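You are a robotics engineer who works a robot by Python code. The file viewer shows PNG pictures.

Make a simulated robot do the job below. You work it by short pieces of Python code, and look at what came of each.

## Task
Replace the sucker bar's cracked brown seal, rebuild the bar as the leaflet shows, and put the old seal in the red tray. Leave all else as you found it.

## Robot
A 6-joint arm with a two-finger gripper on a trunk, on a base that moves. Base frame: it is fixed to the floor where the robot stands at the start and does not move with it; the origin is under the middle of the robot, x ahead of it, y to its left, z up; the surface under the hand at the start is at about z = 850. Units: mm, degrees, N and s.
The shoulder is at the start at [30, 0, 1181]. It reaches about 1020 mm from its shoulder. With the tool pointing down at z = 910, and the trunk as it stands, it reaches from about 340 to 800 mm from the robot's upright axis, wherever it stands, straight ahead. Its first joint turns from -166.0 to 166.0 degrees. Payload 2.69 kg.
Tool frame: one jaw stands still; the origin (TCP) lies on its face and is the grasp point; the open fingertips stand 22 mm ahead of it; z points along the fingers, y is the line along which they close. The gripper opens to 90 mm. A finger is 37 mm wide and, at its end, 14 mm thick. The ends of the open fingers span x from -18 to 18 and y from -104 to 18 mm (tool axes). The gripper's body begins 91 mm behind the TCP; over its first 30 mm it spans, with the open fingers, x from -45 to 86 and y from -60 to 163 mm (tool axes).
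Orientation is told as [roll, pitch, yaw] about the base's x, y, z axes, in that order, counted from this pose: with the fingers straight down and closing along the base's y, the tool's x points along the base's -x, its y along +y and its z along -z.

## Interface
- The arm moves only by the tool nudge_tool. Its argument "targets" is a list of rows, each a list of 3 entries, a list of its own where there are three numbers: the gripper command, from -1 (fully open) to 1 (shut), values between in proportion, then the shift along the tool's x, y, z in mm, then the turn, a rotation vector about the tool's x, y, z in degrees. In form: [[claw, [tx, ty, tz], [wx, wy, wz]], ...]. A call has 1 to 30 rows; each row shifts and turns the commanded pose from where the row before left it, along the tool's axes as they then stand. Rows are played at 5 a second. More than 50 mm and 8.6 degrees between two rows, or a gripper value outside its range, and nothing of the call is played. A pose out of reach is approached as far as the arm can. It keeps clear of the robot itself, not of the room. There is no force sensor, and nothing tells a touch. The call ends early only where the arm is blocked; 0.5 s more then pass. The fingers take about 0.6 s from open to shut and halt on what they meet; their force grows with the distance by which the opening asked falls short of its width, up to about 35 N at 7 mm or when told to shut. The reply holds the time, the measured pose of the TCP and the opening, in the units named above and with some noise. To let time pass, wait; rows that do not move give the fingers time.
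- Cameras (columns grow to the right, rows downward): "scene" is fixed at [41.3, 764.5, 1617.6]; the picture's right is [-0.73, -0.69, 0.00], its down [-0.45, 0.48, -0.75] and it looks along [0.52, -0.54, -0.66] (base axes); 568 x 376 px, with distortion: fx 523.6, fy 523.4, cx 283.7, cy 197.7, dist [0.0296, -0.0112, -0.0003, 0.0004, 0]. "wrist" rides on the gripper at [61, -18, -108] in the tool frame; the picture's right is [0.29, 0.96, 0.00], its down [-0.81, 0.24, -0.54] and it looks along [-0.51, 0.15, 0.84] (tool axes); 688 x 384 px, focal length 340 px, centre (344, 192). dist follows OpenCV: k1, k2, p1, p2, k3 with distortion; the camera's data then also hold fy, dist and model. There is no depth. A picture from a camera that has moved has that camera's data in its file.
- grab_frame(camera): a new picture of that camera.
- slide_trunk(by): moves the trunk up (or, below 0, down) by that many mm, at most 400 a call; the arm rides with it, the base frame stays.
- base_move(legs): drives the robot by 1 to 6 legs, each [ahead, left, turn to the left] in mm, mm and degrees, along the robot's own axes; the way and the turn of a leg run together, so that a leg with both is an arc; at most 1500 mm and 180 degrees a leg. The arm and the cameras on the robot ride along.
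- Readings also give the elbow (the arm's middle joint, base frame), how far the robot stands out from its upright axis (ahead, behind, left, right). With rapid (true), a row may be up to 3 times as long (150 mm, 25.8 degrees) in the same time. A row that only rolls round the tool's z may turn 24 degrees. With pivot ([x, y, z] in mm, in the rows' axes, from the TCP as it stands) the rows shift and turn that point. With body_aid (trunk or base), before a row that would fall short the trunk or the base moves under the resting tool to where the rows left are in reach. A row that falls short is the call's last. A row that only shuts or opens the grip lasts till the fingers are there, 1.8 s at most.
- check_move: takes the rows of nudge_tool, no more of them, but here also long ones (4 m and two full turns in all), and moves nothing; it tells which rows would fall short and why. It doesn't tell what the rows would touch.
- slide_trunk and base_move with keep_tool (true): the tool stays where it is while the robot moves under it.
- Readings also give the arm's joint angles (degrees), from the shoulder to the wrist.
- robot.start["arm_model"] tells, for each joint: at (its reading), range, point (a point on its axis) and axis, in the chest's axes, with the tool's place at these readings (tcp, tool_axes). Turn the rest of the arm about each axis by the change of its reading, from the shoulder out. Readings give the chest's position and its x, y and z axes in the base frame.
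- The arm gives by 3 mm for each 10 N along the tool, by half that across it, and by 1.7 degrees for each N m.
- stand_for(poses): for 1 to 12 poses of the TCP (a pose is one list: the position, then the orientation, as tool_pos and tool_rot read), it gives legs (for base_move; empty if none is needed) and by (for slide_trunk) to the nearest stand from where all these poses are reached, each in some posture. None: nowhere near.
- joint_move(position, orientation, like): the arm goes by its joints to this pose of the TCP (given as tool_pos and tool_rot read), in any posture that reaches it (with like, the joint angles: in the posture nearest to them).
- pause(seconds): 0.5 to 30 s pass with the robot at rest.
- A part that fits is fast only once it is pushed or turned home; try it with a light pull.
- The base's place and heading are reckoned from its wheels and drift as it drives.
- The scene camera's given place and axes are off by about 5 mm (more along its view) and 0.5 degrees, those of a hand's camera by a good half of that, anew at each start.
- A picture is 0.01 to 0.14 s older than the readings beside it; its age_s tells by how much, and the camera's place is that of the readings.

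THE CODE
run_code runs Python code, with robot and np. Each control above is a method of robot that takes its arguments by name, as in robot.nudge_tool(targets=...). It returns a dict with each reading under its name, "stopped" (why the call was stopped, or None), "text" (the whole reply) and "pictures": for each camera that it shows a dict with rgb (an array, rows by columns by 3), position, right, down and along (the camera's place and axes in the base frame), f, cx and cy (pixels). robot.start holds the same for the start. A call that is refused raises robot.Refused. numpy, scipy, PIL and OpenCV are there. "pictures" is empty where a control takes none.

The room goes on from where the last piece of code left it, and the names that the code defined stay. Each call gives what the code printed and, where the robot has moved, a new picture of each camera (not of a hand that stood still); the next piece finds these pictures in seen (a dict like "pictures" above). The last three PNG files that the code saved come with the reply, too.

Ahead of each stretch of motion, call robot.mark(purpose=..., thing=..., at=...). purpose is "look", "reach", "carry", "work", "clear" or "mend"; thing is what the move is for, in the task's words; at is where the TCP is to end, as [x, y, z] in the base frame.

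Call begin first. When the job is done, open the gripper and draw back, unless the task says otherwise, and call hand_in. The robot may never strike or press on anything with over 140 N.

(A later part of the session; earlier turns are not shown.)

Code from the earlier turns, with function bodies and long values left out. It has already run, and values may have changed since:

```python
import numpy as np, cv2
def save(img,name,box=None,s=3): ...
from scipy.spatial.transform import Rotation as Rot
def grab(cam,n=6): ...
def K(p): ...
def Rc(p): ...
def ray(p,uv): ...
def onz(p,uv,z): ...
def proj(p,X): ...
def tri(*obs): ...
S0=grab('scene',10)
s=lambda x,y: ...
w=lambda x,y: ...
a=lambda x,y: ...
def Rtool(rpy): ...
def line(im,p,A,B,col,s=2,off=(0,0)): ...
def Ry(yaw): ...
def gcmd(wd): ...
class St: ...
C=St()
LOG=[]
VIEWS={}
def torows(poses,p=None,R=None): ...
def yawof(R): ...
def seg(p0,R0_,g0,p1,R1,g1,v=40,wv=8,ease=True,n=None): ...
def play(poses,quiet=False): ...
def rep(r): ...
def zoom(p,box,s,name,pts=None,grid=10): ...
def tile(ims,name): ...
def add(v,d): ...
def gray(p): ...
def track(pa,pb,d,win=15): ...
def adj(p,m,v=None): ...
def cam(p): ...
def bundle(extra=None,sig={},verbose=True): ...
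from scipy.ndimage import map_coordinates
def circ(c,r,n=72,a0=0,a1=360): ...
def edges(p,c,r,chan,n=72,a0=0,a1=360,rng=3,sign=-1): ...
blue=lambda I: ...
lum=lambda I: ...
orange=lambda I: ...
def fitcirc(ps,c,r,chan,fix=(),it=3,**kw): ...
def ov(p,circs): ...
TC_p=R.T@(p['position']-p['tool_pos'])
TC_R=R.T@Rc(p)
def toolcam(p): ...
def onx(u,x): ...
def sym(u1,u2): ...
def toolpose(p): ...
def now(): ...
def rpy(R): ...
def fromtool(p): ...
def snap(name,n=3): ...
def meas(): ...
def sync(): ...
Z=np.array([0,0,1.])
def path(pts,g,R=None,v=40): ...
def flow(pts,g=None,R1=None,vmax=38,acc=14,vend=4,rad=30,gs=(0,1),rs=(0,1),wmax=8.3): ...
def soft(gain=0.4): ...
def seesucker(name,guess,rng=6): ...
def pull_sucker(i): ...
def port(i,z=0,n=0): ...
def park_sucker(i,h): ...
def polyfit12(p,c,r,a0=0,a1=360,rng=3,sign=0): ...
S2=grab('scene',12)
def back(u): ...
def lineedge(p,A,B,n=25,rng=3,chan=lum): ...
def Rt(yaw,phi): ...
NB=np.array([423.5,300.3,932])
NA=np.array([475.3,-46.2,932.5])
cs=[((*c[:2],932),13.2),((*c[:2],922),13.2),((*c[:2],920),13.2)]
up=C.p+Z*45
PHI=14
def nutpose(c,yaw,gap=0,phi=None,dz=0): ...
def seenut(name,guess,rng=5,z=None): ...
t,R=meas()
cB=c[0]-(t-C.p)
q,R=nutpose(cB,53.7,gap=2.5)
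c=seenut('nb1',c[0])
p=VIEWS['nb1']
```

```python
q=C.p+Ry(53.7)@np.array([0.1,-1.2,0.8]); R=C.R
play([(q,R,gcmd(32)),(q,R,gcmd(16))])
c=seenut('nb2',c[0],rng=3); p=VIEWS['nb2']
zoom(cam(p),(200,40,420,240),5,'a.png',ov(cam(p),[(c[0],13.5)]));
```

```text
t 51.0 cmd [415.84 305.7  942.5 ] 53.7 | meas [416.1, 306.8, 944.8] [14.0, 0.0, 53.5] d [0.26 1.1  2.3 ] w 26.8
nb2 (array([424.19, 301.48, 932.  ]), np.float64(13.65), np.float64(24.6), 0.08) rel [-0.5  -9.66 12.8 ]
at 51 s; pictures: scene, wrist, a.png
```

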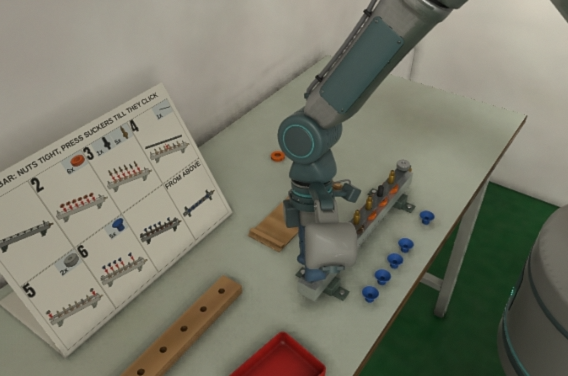

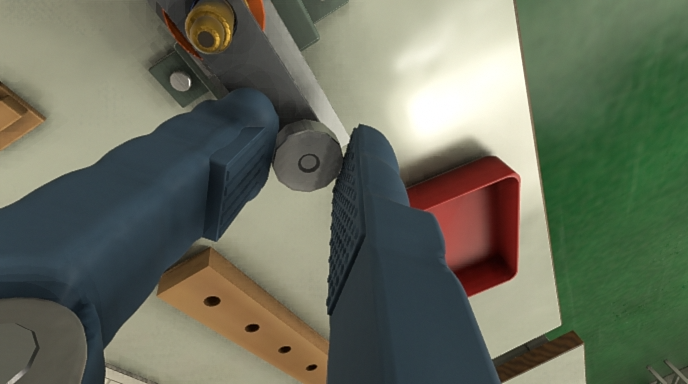

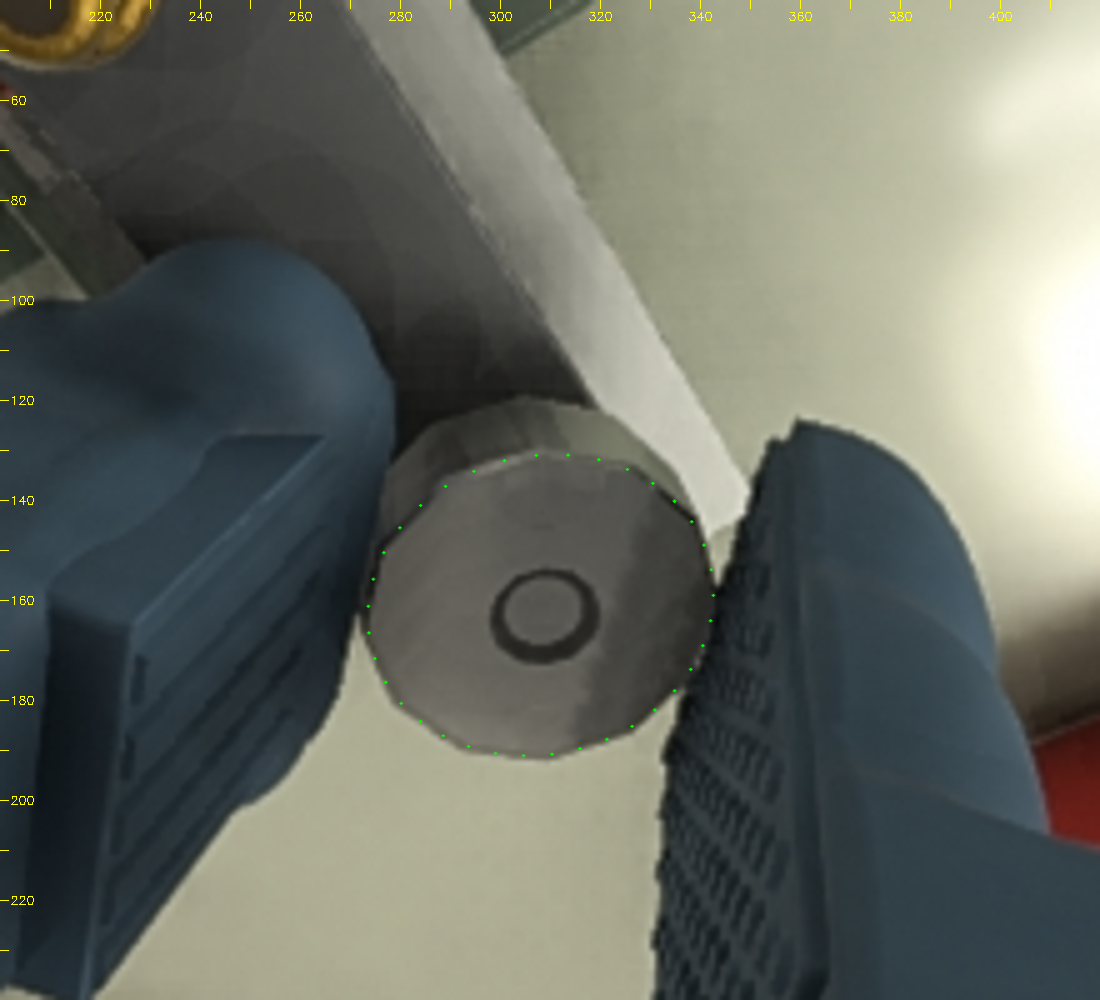

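```python
def Rz(a): return Rot.from_euler('z',a,degrees=True).as_matrix()
def orbit(axis,ang,dz=0,g=None,step=8.4,p0=None,R0_=None,soft_start=True,soft_end=True):
    p0=C.p if p0 is None else p0; R0_=C.R if R0_ is None else R0_; g=C.g if g is None else g
    n=int(np.ceil(abs(ang)/step+0.5*soft_start+0.5*soft_end)); w_=np.ones(n)
    if soft_start: w_[0]=0.5
    if soft_end: w_[-1]=0.5
    f=np.cumsum(w_)/w_.sum(); a_=np.array([axis[0],axis[1],0.])
    return [(a_+Rz(ang*k)@(p0-a_)+Z*dz*k,Rz(ang*k)@R0_,g) for k in f]
axB=np.array([423.6,300.0])
ps=orbit(axB,180,dz=1.5)
robot.mark(purpose='work',thing='nut at the closed end: unscrew',at=ps[-1][0].tolist())
play(ps)
t,R=meas(); c=seenut('nb3',t+Ry(233.7)@np.array([-0.3,-9.7,11.8]),rng=3); p=VIEWS['nb3']; print(C.last['joint angles'])
tile([zoom(cam('nb2'),(255,105,355,205),7,None),zoom(cam(p),(255,105,355,205),7,None)],'a.png')
```

```text
t 55.9 cmd [431.36 294.3  944.  ] -126.3 | meas [432.8, 293.4, 945.2] [14.0, -0.3, -126.7] d [ 1.44 -0.9   1.2 ] w 26.7
nb3 (array([424.8, 298.9, 933.4]), np.float64(13.28), np.float64(21.5), 0.22) rel [-0.31 -9.7  11.8 ]
[-42.7, 35.7, 0.0, 115.7, -29.3, 29.3, -164.8]
at 56 s; pictures: scene, wrist, a.png
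```

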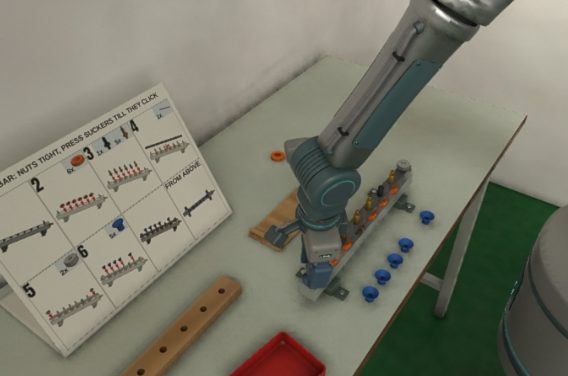

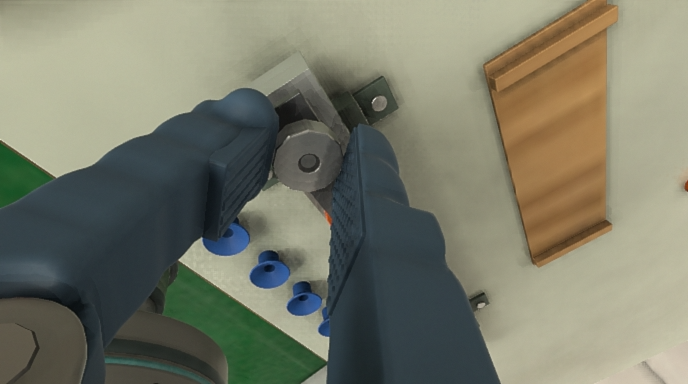

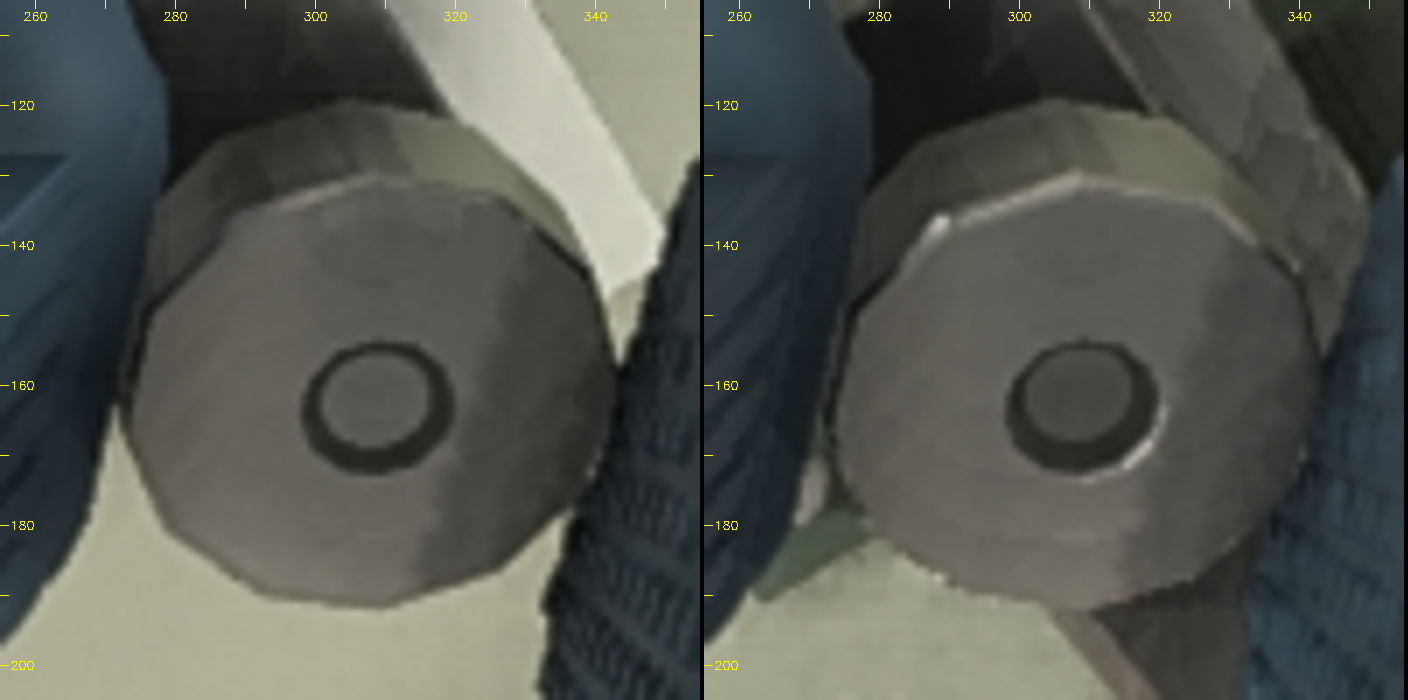

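```python
def regrip(axis,ang,zgrip,wopen=35):
    "open, swing round the nut by ang, close again"
    yv=Ry(yawof(C.R))[:,1]
    q=C.p+yv*2.5; q[2]=zgrip+1.0
    ps=[(C.p.copy(),C.R,gcmd(wopen))]
    o=orbit(axis,ang,p0=q,g=gcmd(wopen))
    ps+=[(q,C.R,gcmd(wopen))]+o
    R=o[-1][1]; q=o[-1][0]-Ry(yawof(R))[:,1]*2.5; q[2]=zgrip
    ps+=[(q,R,gcmd(32)),(q,R,gcmd(16))]
    return ps
robot.mark(purpose='work',thing='nut at the closed end: unscrew',at=C.p.tolist())
play(regrip(axB,-180,943.3))
t,R=meas(); c=seenut('nb4',t+Ry(53.7)@np.array([-0.3,-9.7,11.8]),rng=3)
assert 25<C.last['gripper_width']<29
play(orbit(axB,180,dz=3))
t,R=meas(); c=seenut('nb5',t+Ry(233.7)@np.array([-0.3,-9.7,11.8]),rng=3)
tile([zoom(cam(k),(255,105,355,205),5,None) for k in ('nb3','nb4','nb5')],'a.png')
```

```text
t 62.5 cmd [415.84 305.7  943.3 ] 53.7 | meas [416.3, 305.3, 942.8] [13.9, 0.1, 53.4] d [ 0.46 -0.4  -0.5 ] w 27.0
nb4 (array([424.59, 299.88, 931.  ]), np.float64(13.69), np.float64(22.7), 0.08) rel [-0.54 -9.89 11.8 ]
t 67.4 cmd [431.36 294.3  946.3 ] -126.3 | meas [432.9, 292.6, 943.2] [14.1, -0.2, -126.8] d [ 1.54 -1.7  -3.1 ] w 27.0
nb5 (array([424.66, 297.63, 931.4 ]), np.float64(13.5), np.float64(22.1), 0.18) rel [-0.83 -9.62 11.8 ]
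at 67 s; pictures: scene, wrist, a.png
```

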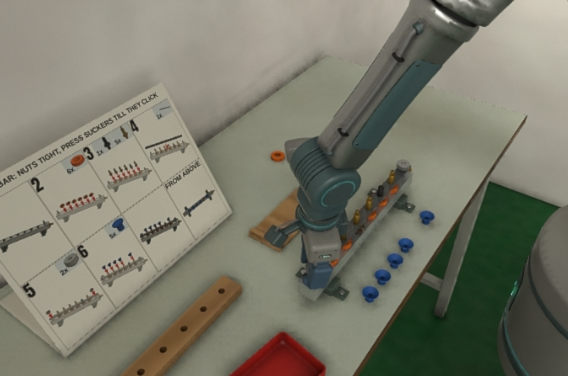

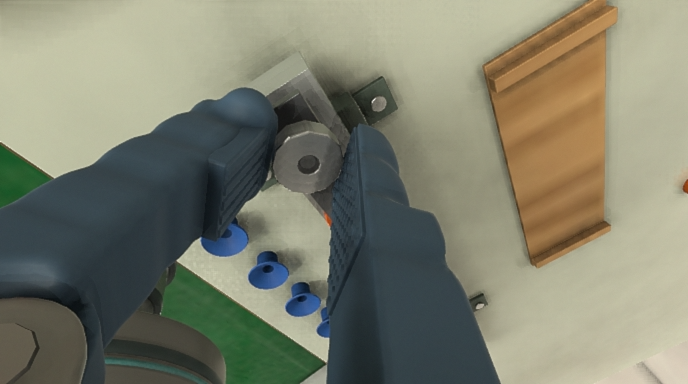

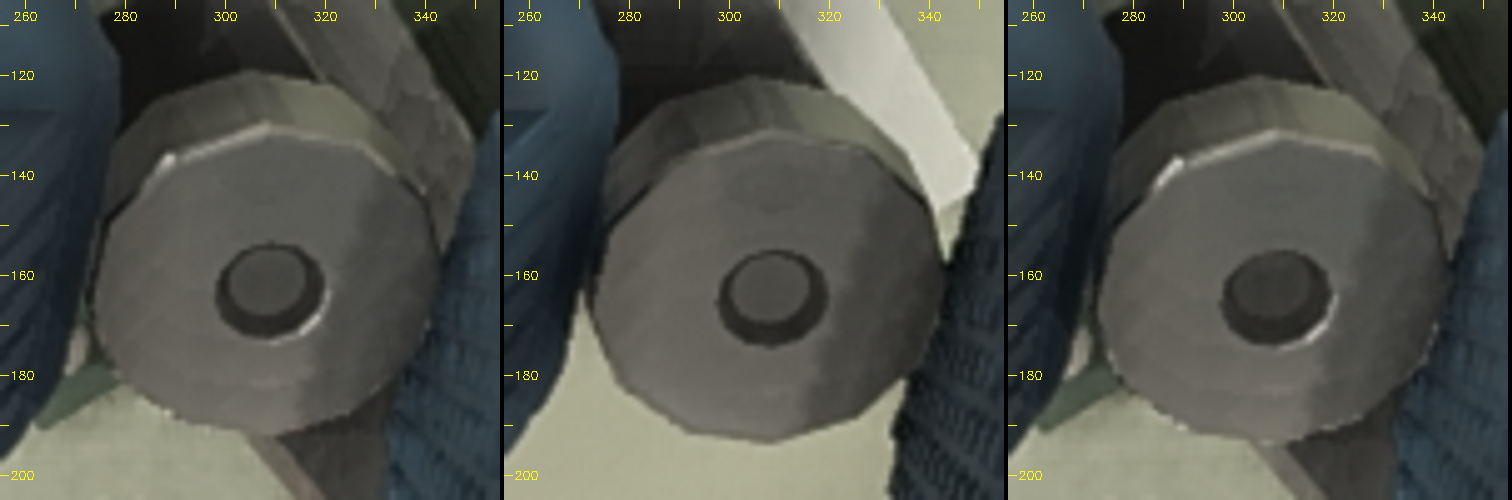

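```python
def strokeB(k,zg):
    robot.mark(purpose='work',thing='nut at the closed end: unscrew',at=C.p.tolist())
    play(regrip(axB,-180,zg))
    t,R=meas(); c=seenut(f'nb{k}a',t+Ry(53.7)@np.array([-0.3,-9.7,11.8]),rng=3)
    assert 25<C.last['gripper_width']<29
    play(orbit(axB,180,dz=3))
    t,R=meas(); c=seenut(f'nb{k}b',t+Ry(233.7)@np.array([-0.3,-9.7,11.8]),rng=3)
strokeB(6,943.8)
tile([zoom(cam(k),(255,105,355,205),5,None) for k in ('nb5','nb6a','nb6b')],'a.png')
```

```text
t 73.9 cmd [415.84 305.7  943.8 ] 53.7 | meas [416.8, 306.3, 943.4] [13.8, -0.1, 53.4] d [ 0.96  0.6  -0.4 ] w 25.6
nb6a (array([424.56, 301.15, 931.6 ]), np.float64(13.66), np.float64(6.9), 0.16) rel [-0.44 -9.3  11.8 ]
t 79.1 cmd [431.36 294.3  946.8 ] -126.3 | meas [432.0, 294.2, 945.0] [14.0, -0.1, -126.6] d [ 0.64 -0.1  -1.8 ] w 25.4
nb6b (array([424.44, 298.94, 933.2 ]), np.float64(13.37), np.float64(29.1), 0.15) rel [-0.66 -8.9  11.8 ]
at 79 s; pictures: scene, wrist, a.png
```

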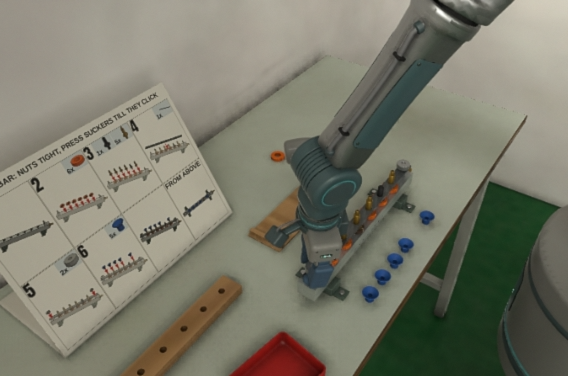

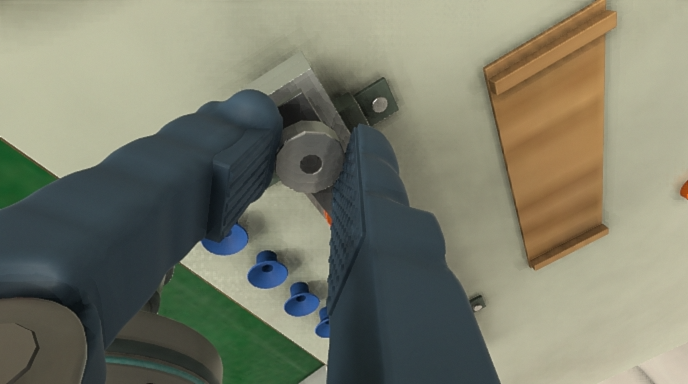

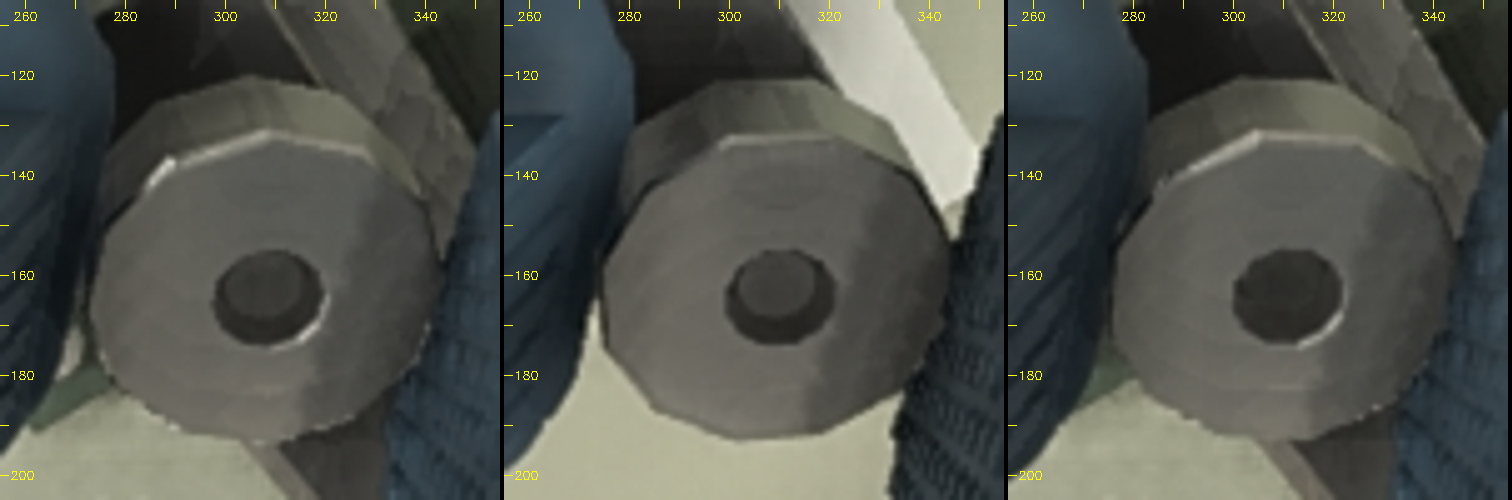

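```python
def enh(p,box,s,lo=None,hi=None):
    q=dict(p); I=p['rgb'][box[1]:box[3],box[0]:box[2]]; lo=np.percentile(I,1) if lo is None else lo; hi=np.percentile(I,99) if hi is None else hi
    q['rgb']=(p['rgb']-lo)/(hi-lo)*255; return zoom(q,box,s,None)
VIEWS['tmp']=grab('wrist',12)
tile([enh(VIEWS[k],(292,148,328,180),10,25,100) for k in ('nb2','nb3','nb5','tmp')],'a.png')
tile([enh(VIEWS[k],(245,45,405,205),4.5) for k in ('nb3','tmp')],'b.png')
for k in ['nb1','nb2','nb3','nb4','nb5','nb6a','nb6b']:
    p=VIEWS[k]; print(k,p['cmd'][0],p['tool_pos'],p['given'][0]-p['given'][1]@TC_R.T@TC_p)
```

```text
nb1 [414.93 306.49 943.3 ] [415.7 306.7 944.1] [417.38 305.5  943.73]
nb2 [415.84 305.7  942.5 ] [416.1 306.8 944.8] [417.48 306.31 944.89]
nb3 [431.36 294.3  944.  ] [432.8 293.4 945.2] [431.69 293.42 945.79]
nb4 [415.84 305.7  943.3 ] [416.3 305.3 942.8] [417.65 305.84 943.97]
nb5 [431.36 294.3  946.3 ] [432.9 292.6 943.2] [431.47 291.84 943.54]
nb6a [415.84 305.7  943.8 ] [416.8 306.3 943.4] [417.48 305.92 944.11]
nb6b [431.36 294.3  946.8 ] [432.  294.2 945. ] [431.3  291.96 944.93]
at 79 s; pictures: a.png, b.png
```

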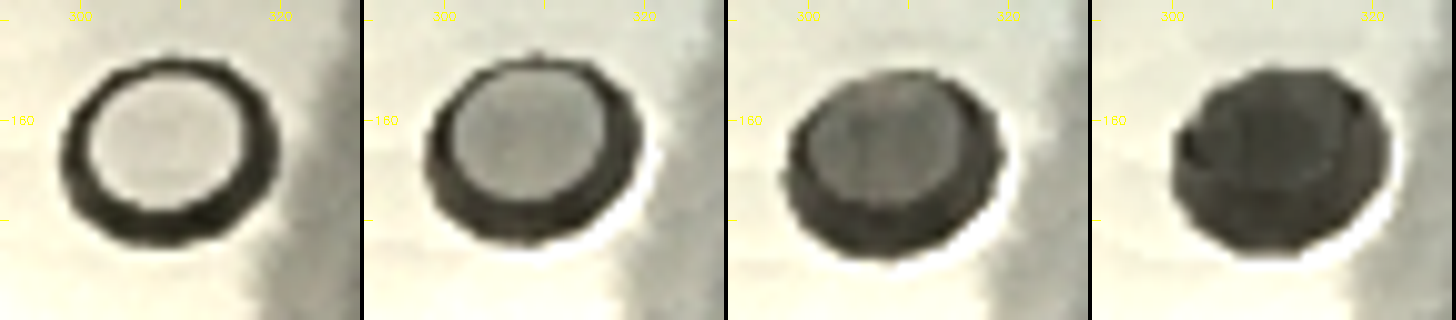

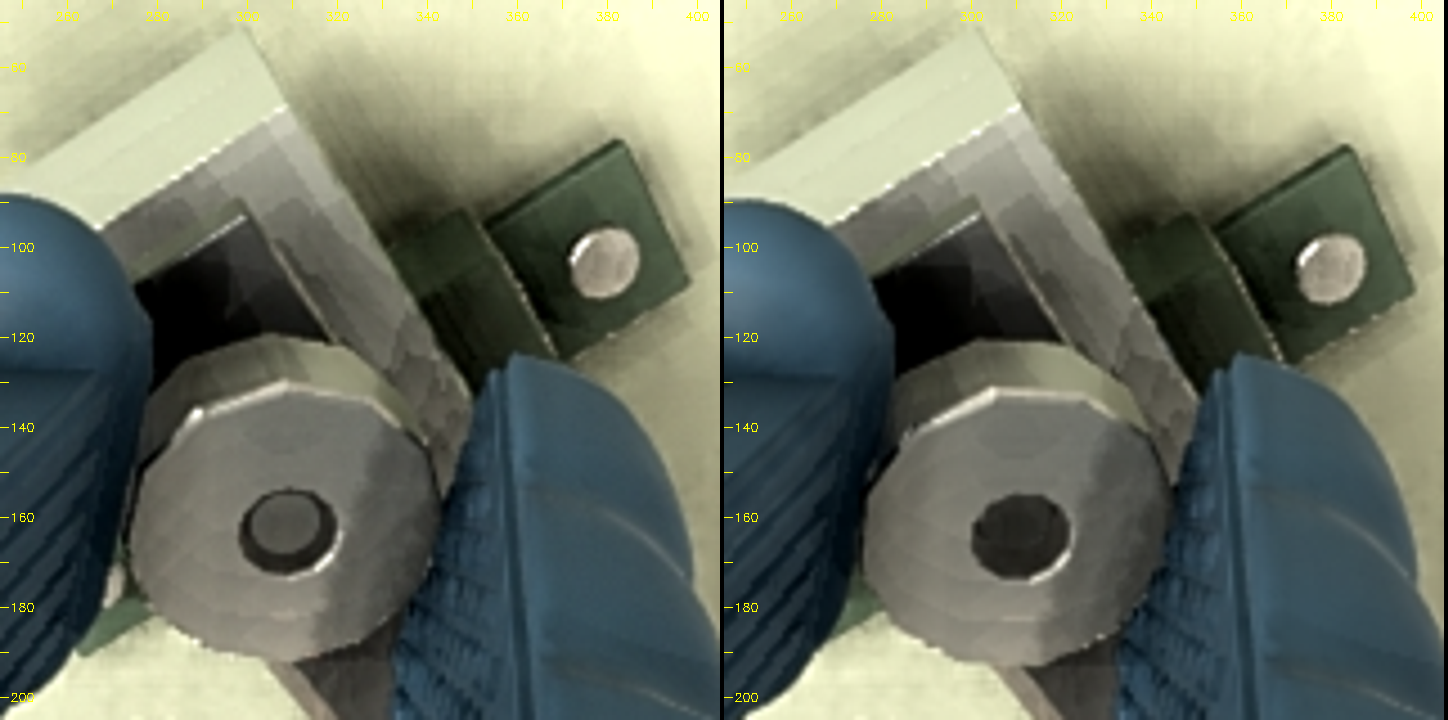

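```python
def regrip(axis,ang,zgrip,wopen=37,gap=3.5):
    "open, swing round the nut by ang, close again"
    yv=Ry(yawof(C.R))[:,1]
    q=C.p+yv*gap; q[2]=zgrip+1.5
    o=orbit(axis,ang,p0=q,g=gcmd(wopen))
    ps=[(C.p.copy(),C.R,gcmd(wopen)),(q,C.R,gcmd(wopen))]+o
    R=o[-1][1]; q=o[-1][0]-Ry(yawof(R))[:,1]*gap; q[2]=zgrip
    ps+=[(q,R,gcmd(32)),(q,R,gcmd(16))]
    return ps
strokeB(7,944.5)
VIEWS['tmp']=grab('wrist',12)
tile([enh(VIEWS[k],(292,148,328,180),10,25,100) for k in ('nb6b','nb7a','tmp')],'a.png')
tile([enh(VIEWS[k],(245,45,405,205),4.5) for k in ('nb6b','tmp')],'b.png')
```

```text
t 85.5 cmd [415.84 305.7  944.5 ] 53.7 | meas [416.3, 305.5, 944.5] [14.2, 0.2, 53.3] d [ 0.46 -0.2   0.  ] w 25.4
nb7a (array([423.91, 301.18, 932.7 ]), np.float64(13.49), np.float64(1.4), 0.15) rel [-1.03 -8.69 11.8 ]
t 90.6 cmd [431.36 294.3  947.5 ] -126.3 | meas [431.6, 294.4, 945.0] [14.2, -0.5, -126.7] d [ 0.24  0.1  -2.5 ] w 25.4
nb7b (array([423.98, 298.72, 933.2 ]), np.float64(13.57), np.float64(2.0), 0.19) rel [-1.03 -8.7  11.8 ]
at 91 s; pictures: scene, wrist, a.png, b.png
```

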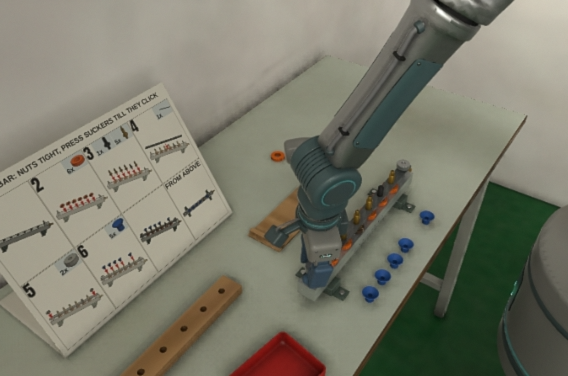

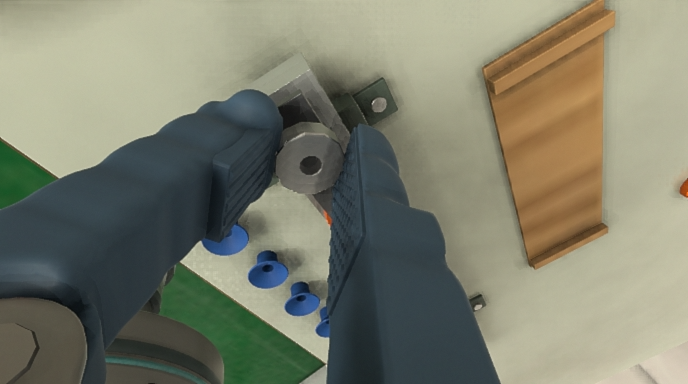

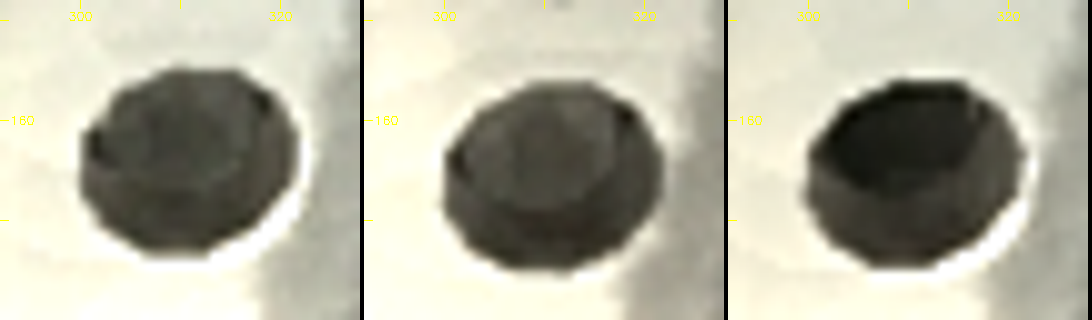

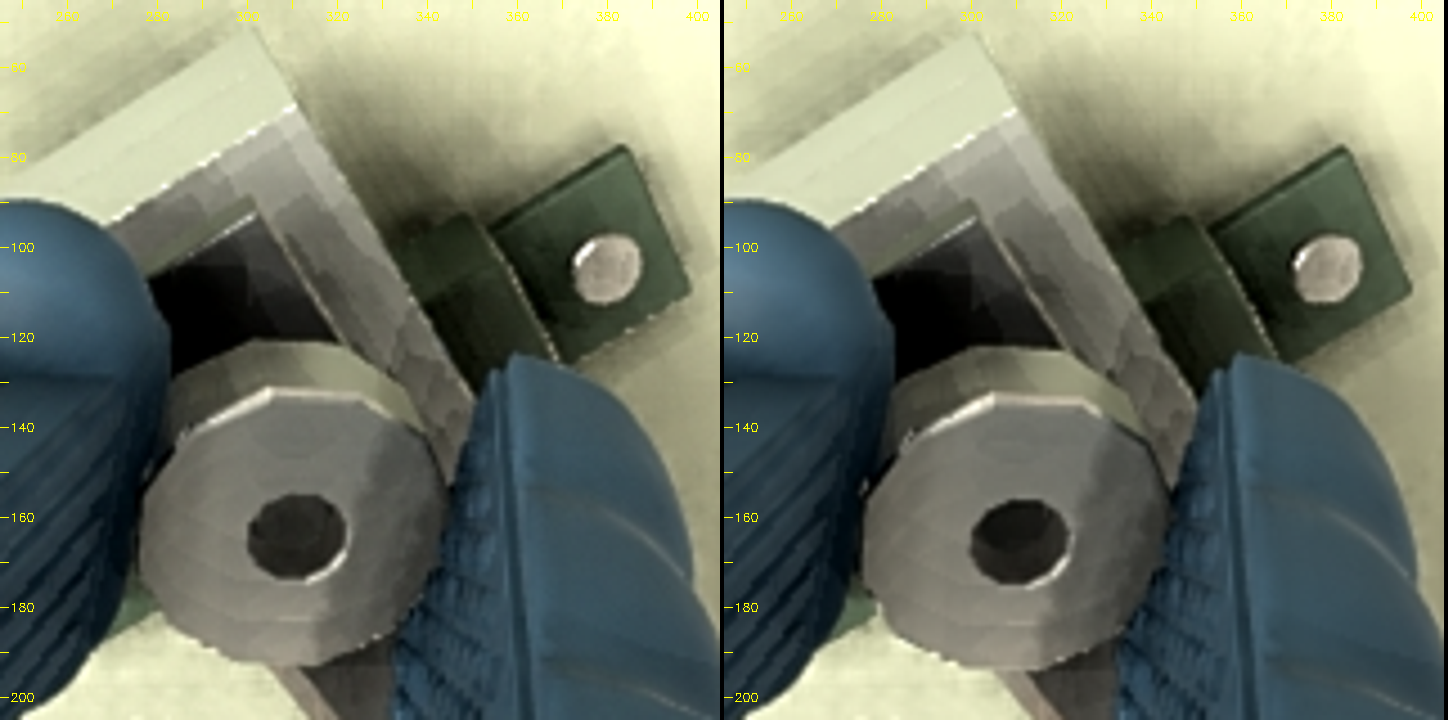

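```python
robot.mark(purpose='work',thing='nut at the closed end: try a light pull',at=(C.p+Z*2.5).tolist())
play([(C.p+Z*1.2,C.R,C.g),(C.p+Z*2.5,C.R,C.g)])
p=snap('nb8',8)
tile([enh(VIEWS[k],(292,148,328,180),10,25,100) for k in ('tmp','nb8')],'a.png')
tile([enh(VIEWS[k],(245,45,405,205),4.5) for k in ('tmp','nb8')],'b.png')
```

```text
t 91.1 cmd [431.36 294.3  950.  ] -126.3 | meas [431.5, 294.4, 945.1] [14.4, -0.3, -126.7] d [ 0.14  0.1  -4.9 ] w 25.4
at 91 s; pictures: scene, wrist, a.png, b.png
```

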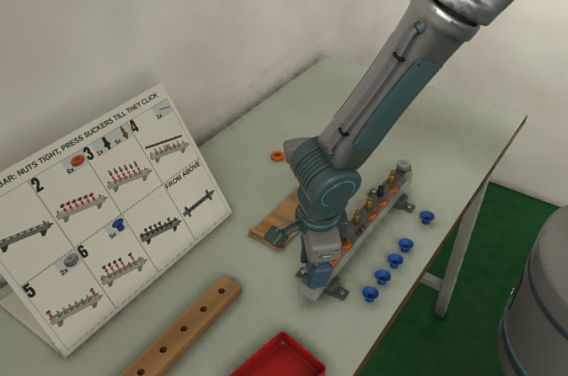

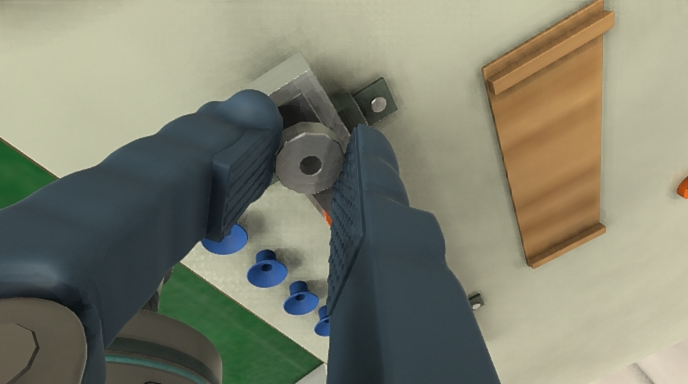

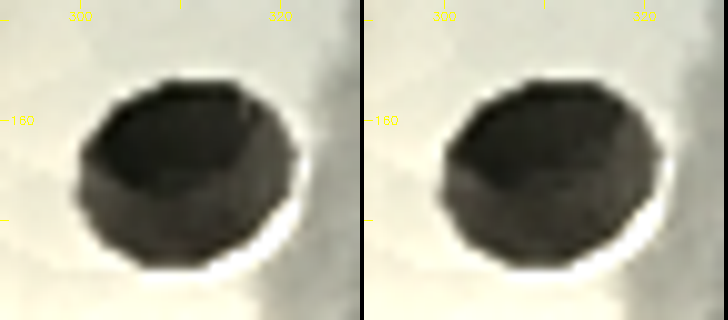

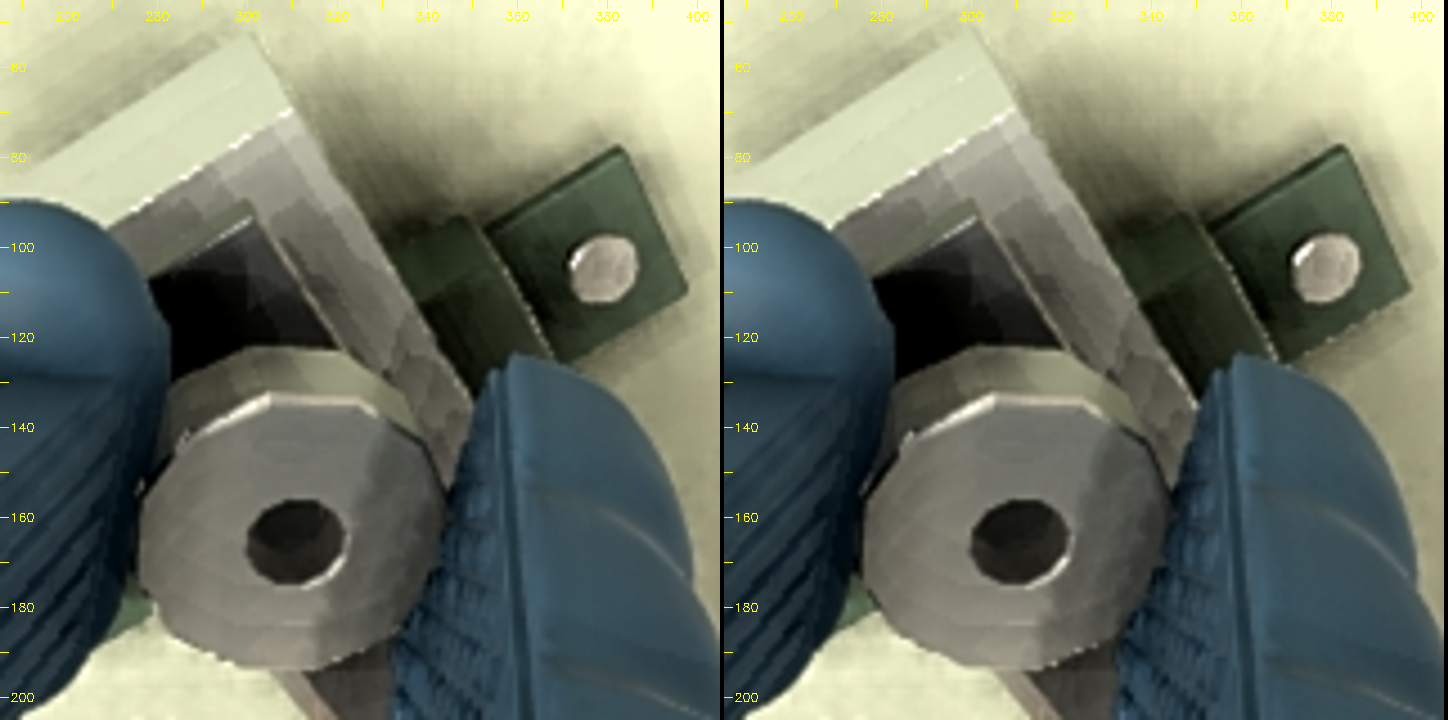

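```python
def regrip(axis,ang,zgrip,wopen=37,gap=3.5):
    "ease off, open, swing round the nut by ang, close again"
    yv=Ry(yawof(C.R))[:,1]
    q0=C.p.copy(); q0[2]=zgrip+1.0
    q=C.p+yv*gap; q[2]=zgrip+1.5
    o=orbit(axis,ang,p0=q,g=gcmd(wopen))
    ps=[(q0,C.R,C.g),(q0,C.R,gcmd(wopen)),(q,C.R,gcmd(wopen))]+o
    R=o[-1][1]; q=o[-1][0]-Ry(yawof(R))[:,1]*gap; q[2]=zgrip
    ps+=[(q,R,gcmd(32)),(q,R,gcmd(16))]
    return ps
def strokeB(k,zg):
    robot.mark(purpose='work',thing='nut at the closed end: unscrew',at=C.p.tolist())
    play(regrip(axB,-180,zg))
    t,R=meas(); c=seenut(f'nb{k}a',t+Ry(53.7)@np.array([-0.3,-9.7,11.8]),rng=3)
    assert 24.5<C.last['gripper_width']<29
    play(orbit(axB,180,dz=4.5))
    t,R=meas(); c=seenut(f'nb{k}b',t+Ry(233.7)@np.array([-0.3,-9.7,11.8]),rng=3)
    VIEWS['tmp']=grab('wrist',10)
    tile([enh(VIEWS[k_],(292,148,328,180),10,20,90) for k_ in (f'nb{k}a','tmp')]+[enh(VIEWS['tmp'],(245,45,405,205),3)],'a.png')
strokeB(9,945.5)
```

```text
t 97.6 cmd [415.84 305.7  945.5 ] 53.7 | meas [416.8, 306.0, 945.0] [13.9, -0.2, 53.5] d [ 0.96  0.3  -0.5 ] w 24.9
nb9a (array([424.22, 300.95, 933.2 ]), np.float64(13.29), np.float64(0.9), 0.12) rel [-0.32 -8.97 11.8 ]
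t 102.6 cmd [431.36 294.3  950.  ] -126.3 | meas [431.5, 293.5, 947.5] [13.9, -0.2, -126.4] d [ 0.14 -0.8  -2.5 ] w 24.9
nb9b (array([424.1 , 298.79, 935.7 ]), np.float64(13.19), np.float64(1.3), 0.12) rel [-0.12 -9.09 11.8 ]
at 103 s; pictures: scene, wrist, a.png
```

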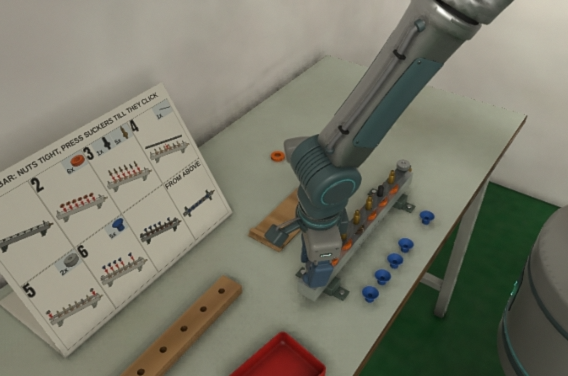

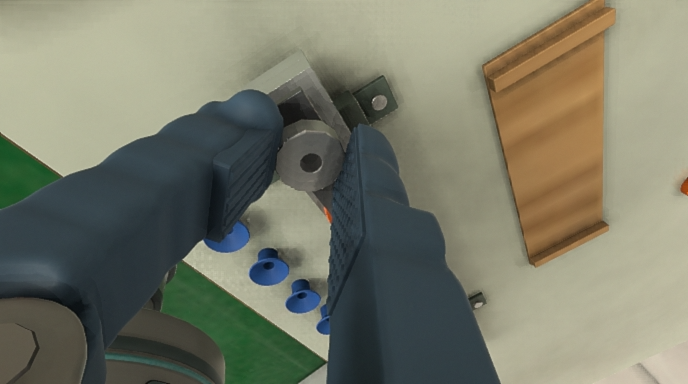

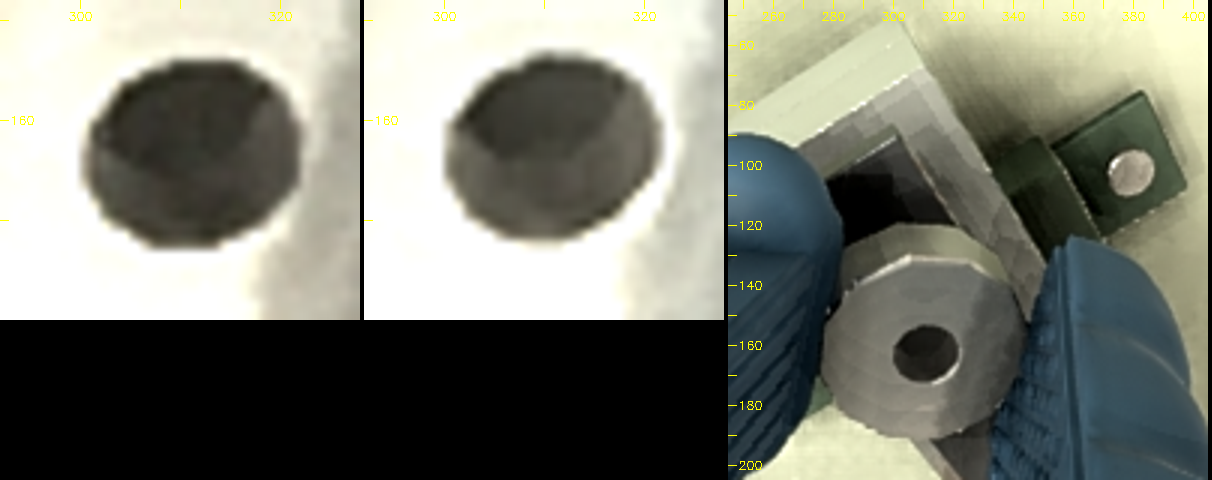

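```python
strokeB(10,946.3)
```

```text
t 109.2 cmd [415.84 305.7  946.3 ] 53.7 | meas [417.7, 304.8, 946.3] [14.1, 0.2, 53.3] d [ 1.86 -0.9   0.  ] w 24.9
nb10a (array([425.82, 300.86, 934.5 ]), np.float64(13.38), np.float64(0.8), 0.12) rel [-1.63 -8.87 11.8 ]
t 114.2 cmd [431.36 294.3  950.8 ] -126.3 | meas [433.8, 295.1, 946.7] [14.0, 0.2, -126.3] d [ 2.44  0.8  -4.1 ] w 24.9
nb10b (array([425.8 , 299.32, 934.9 ]), np.float64(13.32), np.float64(1.7), 0.16) rel [-1.34 -8.95 11.8 ]
at 114 s; pictures: scene, wrist, a.png
```

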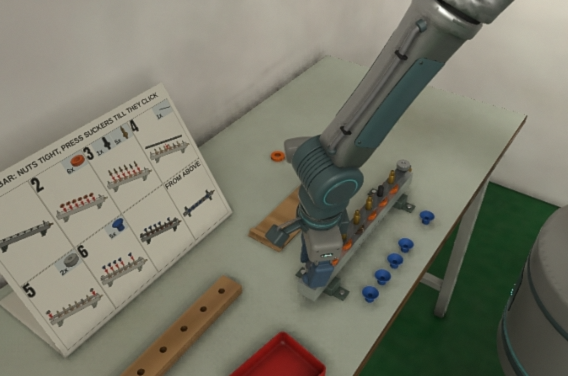

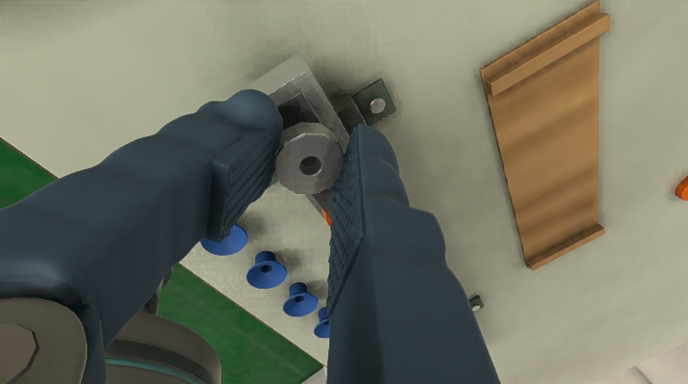

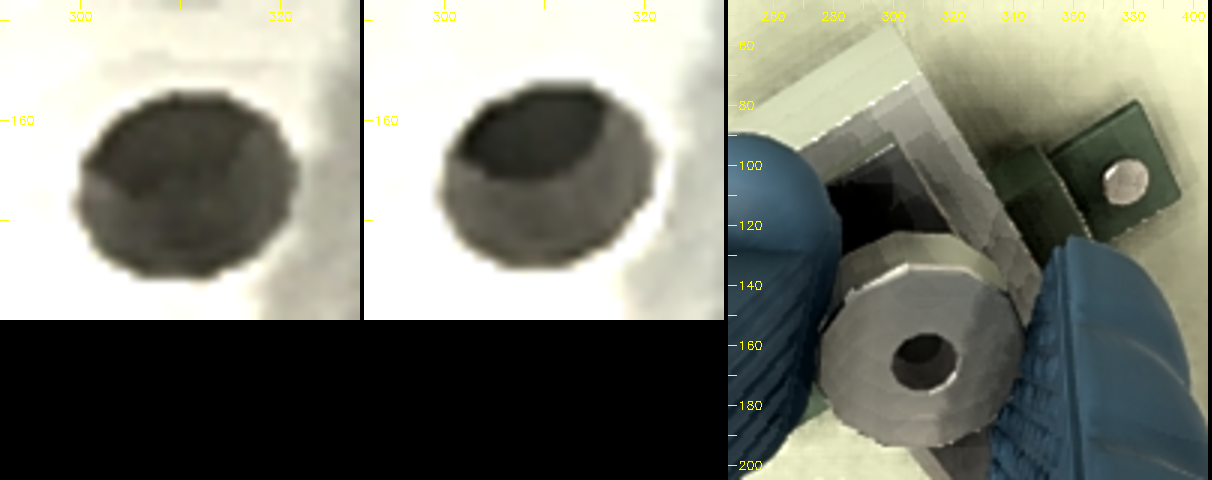

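```python
zg=946.3; nB=6
for k in (11,12):
    zg+=0.8; strokeB(k,zg); nB+=1
    if (meas()[0]-C.p)[2]>-1.8: print('follows'); break
print(nB,zg)
```

```text
t 120.7 cmd [415.84 305.7  947.1 ] 53.7 | meas [415.3, 303.6, 945.6] [14.0, 0.3, 53.6] d [-0.54 -2.1  -1.5 ] w 24.9
nb11a (array([422.94, 297.91, 933.8 ]), np.float64(13.26), np.float64(2.7), 0.38) rel [ 0.06 -9.52 11.8 ]
t 125.7 cmd [431.36 294.3  951.6 ] -126.3 | meas [433.2, 294.8, 948.5] [14.1, 0.1, -126.7] d [ 1.84  0.5  -3.1 ] w 24.7
nb11b (array([425.2, 298.8, 936.7]), np.float64(13.42), np.float64(0.3), 0.16) rel [-1.51 -8.82 11.8 ]
t 132.1 cmd [415.84 305.7  947.9 ] 53.7 | meas [415.4, 301.9, 945.7] [14.0, 0.2, 53.3] d [-0.44 -3.8  -2.2 ] w 25.1
nb12a (array([423.08, 295.99, 933.9 ]), np.float64(13.33), np.float64(3.3), 0.23) rel [ 0.21 -9.69 11.8 ]
t 137.1 cmd [431.36 294.3  952.4 ] -126.3 | meas [432.1, 294.1, 948.7] [14.1, 0.7, -126.4] d [ 0.74 -0.2  -3.7 ] w 25.1
nb12b (array([424.08, 298.12, 936.9 ]), np.float64(13.44), np.float64(29.1), 0.16) rel [-1.5  -8.84 11.8 ]
8 947.8999999999999
at 137 s; pictures: scene, wrist, a.png
```

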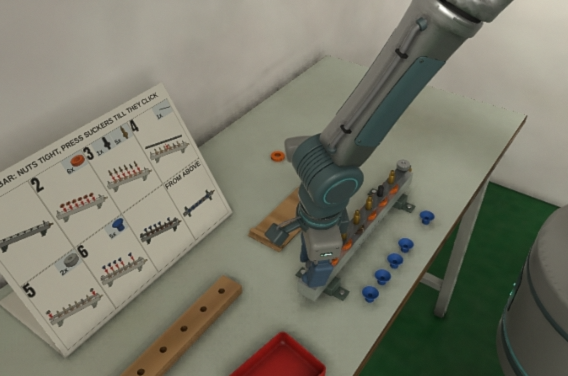

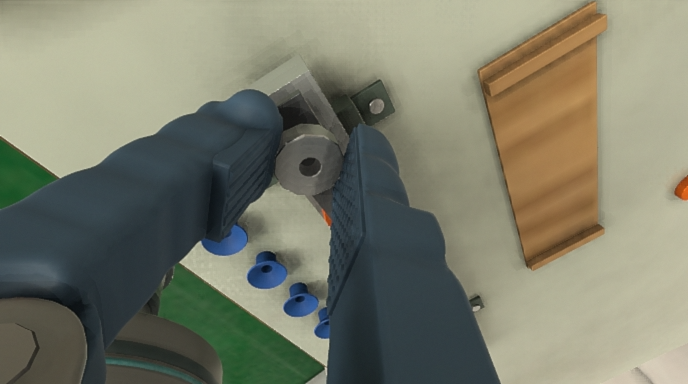

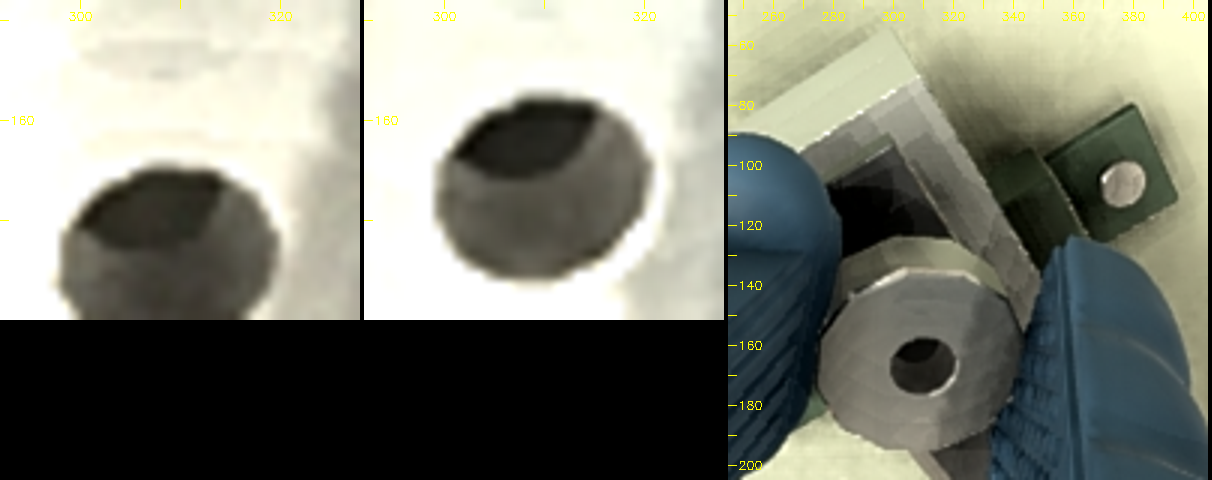

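```python
for (p_,R_,g_,r) in LOG[-20:]:
    print(r['time_s'],round(yawof(R_)),np.array(r['tool_pos'])-p_,r['tool_rot'],r['joint angles'],r['robot x, y, heading'],r['chest position'],r['trunk travel left (down, up)'])
print(LOG[-2][3]['text'])
tile([zoom(VIEWS[k],(150,0,400,220),2.6,None) for k in ('nb10a','nb12a')],'a.png')
```

```text
46.5 98 [ 2.07 -0.12 -1.78] [0.1, 0.2, 98.3] [-37.9, 37.3, 0.0, 133.8, -1.0, 8.9, -59.5] [4.2, 1.8, -0.1] [2.1, 1.7, 1180.7] [-250.0, 290.0]
49.0 54 [ 1.02  1.52 -0.3 ] [11.5, -0.1, 53.4] [-33.6, 35.7, 0.0, 112.1, 18.1, 37.3, -34.7] [4.2, 1.8, -0.1] [2.4, 1.7, 1180.7] [-250.0, 290.0]
50.3 54 [0.77 0.21 0.8 ] [13.3, 0.1, 53.5] [-32.5, 37.7, 0.0, 111.2, 20.6, 37.8, -38.1] [4.2, 1.8, -0.1] [2.3, 1.7, 1180.7] [-250.0, 290.0]
51.0 54 [0.26 1.1  2.3 ] [14.0, 0.0, 53.5] [-32.2, 38.0, 0.0, 110.9, 21.2, 38.3, -38.9] [4.2, 1.8, -0.1] [2.1, 1.3, 1180.7] [-250.0, 290.0]
55.9 -126 [ 1.44 -0.9   1.2 ] [14.0, -0.3, -126.7] [-42.7, 35.7, 0.0, 115.7, -29.3, 29.3, -164.8] [4.2, 1.8, -0.1] [1.7, 1.3, 1180.7] [-250.0, 290.0]
62.5 54 [ 0.46 -0.4  -0.5 ] [13.9, 0.1, 53.4] [-32.1, 37.9, 0.0, 111.0, 21.4, 38.0, -38.9] [4.2, 1.8, -0.1] [2.0, 1.5, 1179.9] [-250.0, 290.0]
67.4 -126 [ 1.54 -1.7  -3.1 ] [14.1, -0.2, -126.8] [-42.7, 35.7, 0.0, 115.9, -29.7, 29.1, -164.5] [4.2, 1.8, -0.1] [1.6, 1.2, 1179.9] [-250.0, 290.0]
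73.9 54 [ 0.96  0.6  -0.4 ] [13.8, -0.1, 53.4] [-32.0, 37.8, 0.0, 111.1, 21.4, 37.8, -39.2] [4.2, 1.8, -0.1] [1.8, 1.7, 1179.9] [-250.0, 290.0]
79.1 -126 [ 0.64 -0.1  -1.8 ] [14.0, -0.1, -126.6] [-42.6, 35.6, 0.0, 116.0, -29.3, 28.9, -164.9] [4.2, 1.8, -0.1] [1.7, 1.3, 1180.1] [-250.0, 290.0]
85.5 54 [ 0.46 -0.2   0.  ] [14.2, 0.2, 53.3] [-31.9, 38.0, 0.0, 110.8, 21.4, 38.5, -39.0] [4.2, 1.8, -0.1] [3.7, 1.7, 1181.3] [-250.0, 290.0]
90.6 -126 [ 0.24  0.1  -2.5 ] [14.2, -0.5, -126.7] [-42.8, 35.6, 0.0, 115.8, -29.5, 29.4, -164.6] [4.2, 1.8, -0.1] [1.9, 2.0, 1179.4] [-250.0, 290.0]
91.1 -126 [ 0.14  0.1  -4.9 ] [14.4, -0.3, -126.7] [-42.8, 35.5, 0.0, 115.9, -29.7, 29.4, -164.4] [4.2, 1.8, -0.1] [2.4, 2.4, 1179.4] [-250.0, 290.0]
97.6 54 [ 0.96  0.3  -0.5 ] [13.9, -0.2, 53.5] [-32.0, 37.7, 0.0, 111.0, 21.2, 38.2, -38.9] [4.2, 1.8, -0.1] [2.5, 0.7, 1180.3] [-250.0, 290.0]
102.6 -126 [ 0.14 -0.8  -2.5 ] [13.9, -0.2, -126.4] [-42.6, 35.2, 0.0, 116.1, -29.0, 29.2, -165.5] [4.2, 1.8, -0.1] [3.0, 2.5, 1180.2] [-250.0, 290.0]
109.2 54 [ 1.86 -0.9   0.  ] [14.1, 0.2, 53.3] [-32.0, 37.8, 0.0, 110.9, 21.3, 38.6, -38.8] [4.2, 1.8, -0.1] [3.4, 1.6, 1180.1] [-250.0, 290.0]
114.2 -126 [ 2.44  0.8  -4.1 ] [14.0, 0.2, -126.3] [-42.6, 35.0, 0.0, 116.6, -29.8, 28.3, -164.8] [4.2, 1.8, -0.1] [2.5, 3.2, 1180.1] [-250.0, 290.0]
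120.7 54 [-0.54 -2.1  -1.5 ] [14.0, 0.3, 53.6] [-32.0, 37.6, 0.0, 111.2, 21.2, 38.4, -39.0] [4.2, 1.8, -0.1] [3.8, 1.2, 1180.5] [-250.0, 290.0]
125.7 -126 [ 1.84  0.5  -3.1 ] [14.1, 0.1, -126.7] [-42.6, 34.9, 0.0, 116.4, -29.4, 28.8, -164.8] [4.2, 1.8, -0.1] [3.1, 3.5, 1180.7] [-250.0, 290.0]
132.1 54 [-0.44 -3.8  -2.2 ] [14.0, 0.2, 53.3] [-31.9, 37.5, 0.0, 111.4, 21.2, 38.2, -38.9] [4.2, 1.8, -0.1] [3.6, 1.5, 1181.3] [-250.0, 290.0]
137.1 -126 [ 0.74 -0.2  -3.7 ] [14.1, 0.7, -126.4] [-42.6, 34.7, 0.0, 116.8, -29.9, 28.2, -164.5] [4.1, 1.8, -0.1] [4.0, 4.4, 1180.7] [-250.0, 290.0]
time_s: 132.1
tool_pos: [415.4, 301.9, 945.7]
tool_rot: [14.0, 0.2, 53.3]
gripper_width: 25.1
joint angles: [-31.9, 37.5, 0.0, 111.4, 21.2, 38.2, -38.9]
elbow: [265.6, 146.3, 1480.3]
joints allow a turn about the tool's z of: [210.0, -130.0]
trunk travel left (down, up): [-250.0, 290.0]
robot x, y, heading: [4.2, 1.8, -0.1]
stands out: [518.0, 270.0, 422.0, 270.0]
chest position: [3.6, 1.5, 1181.3]
chest axes: [[1.0, 0.0, -0.0023], [0.0, 1.0, -0.0017], [0.0023, 0.0017, 1.0]]
at 137 s; pictures: a.png
```

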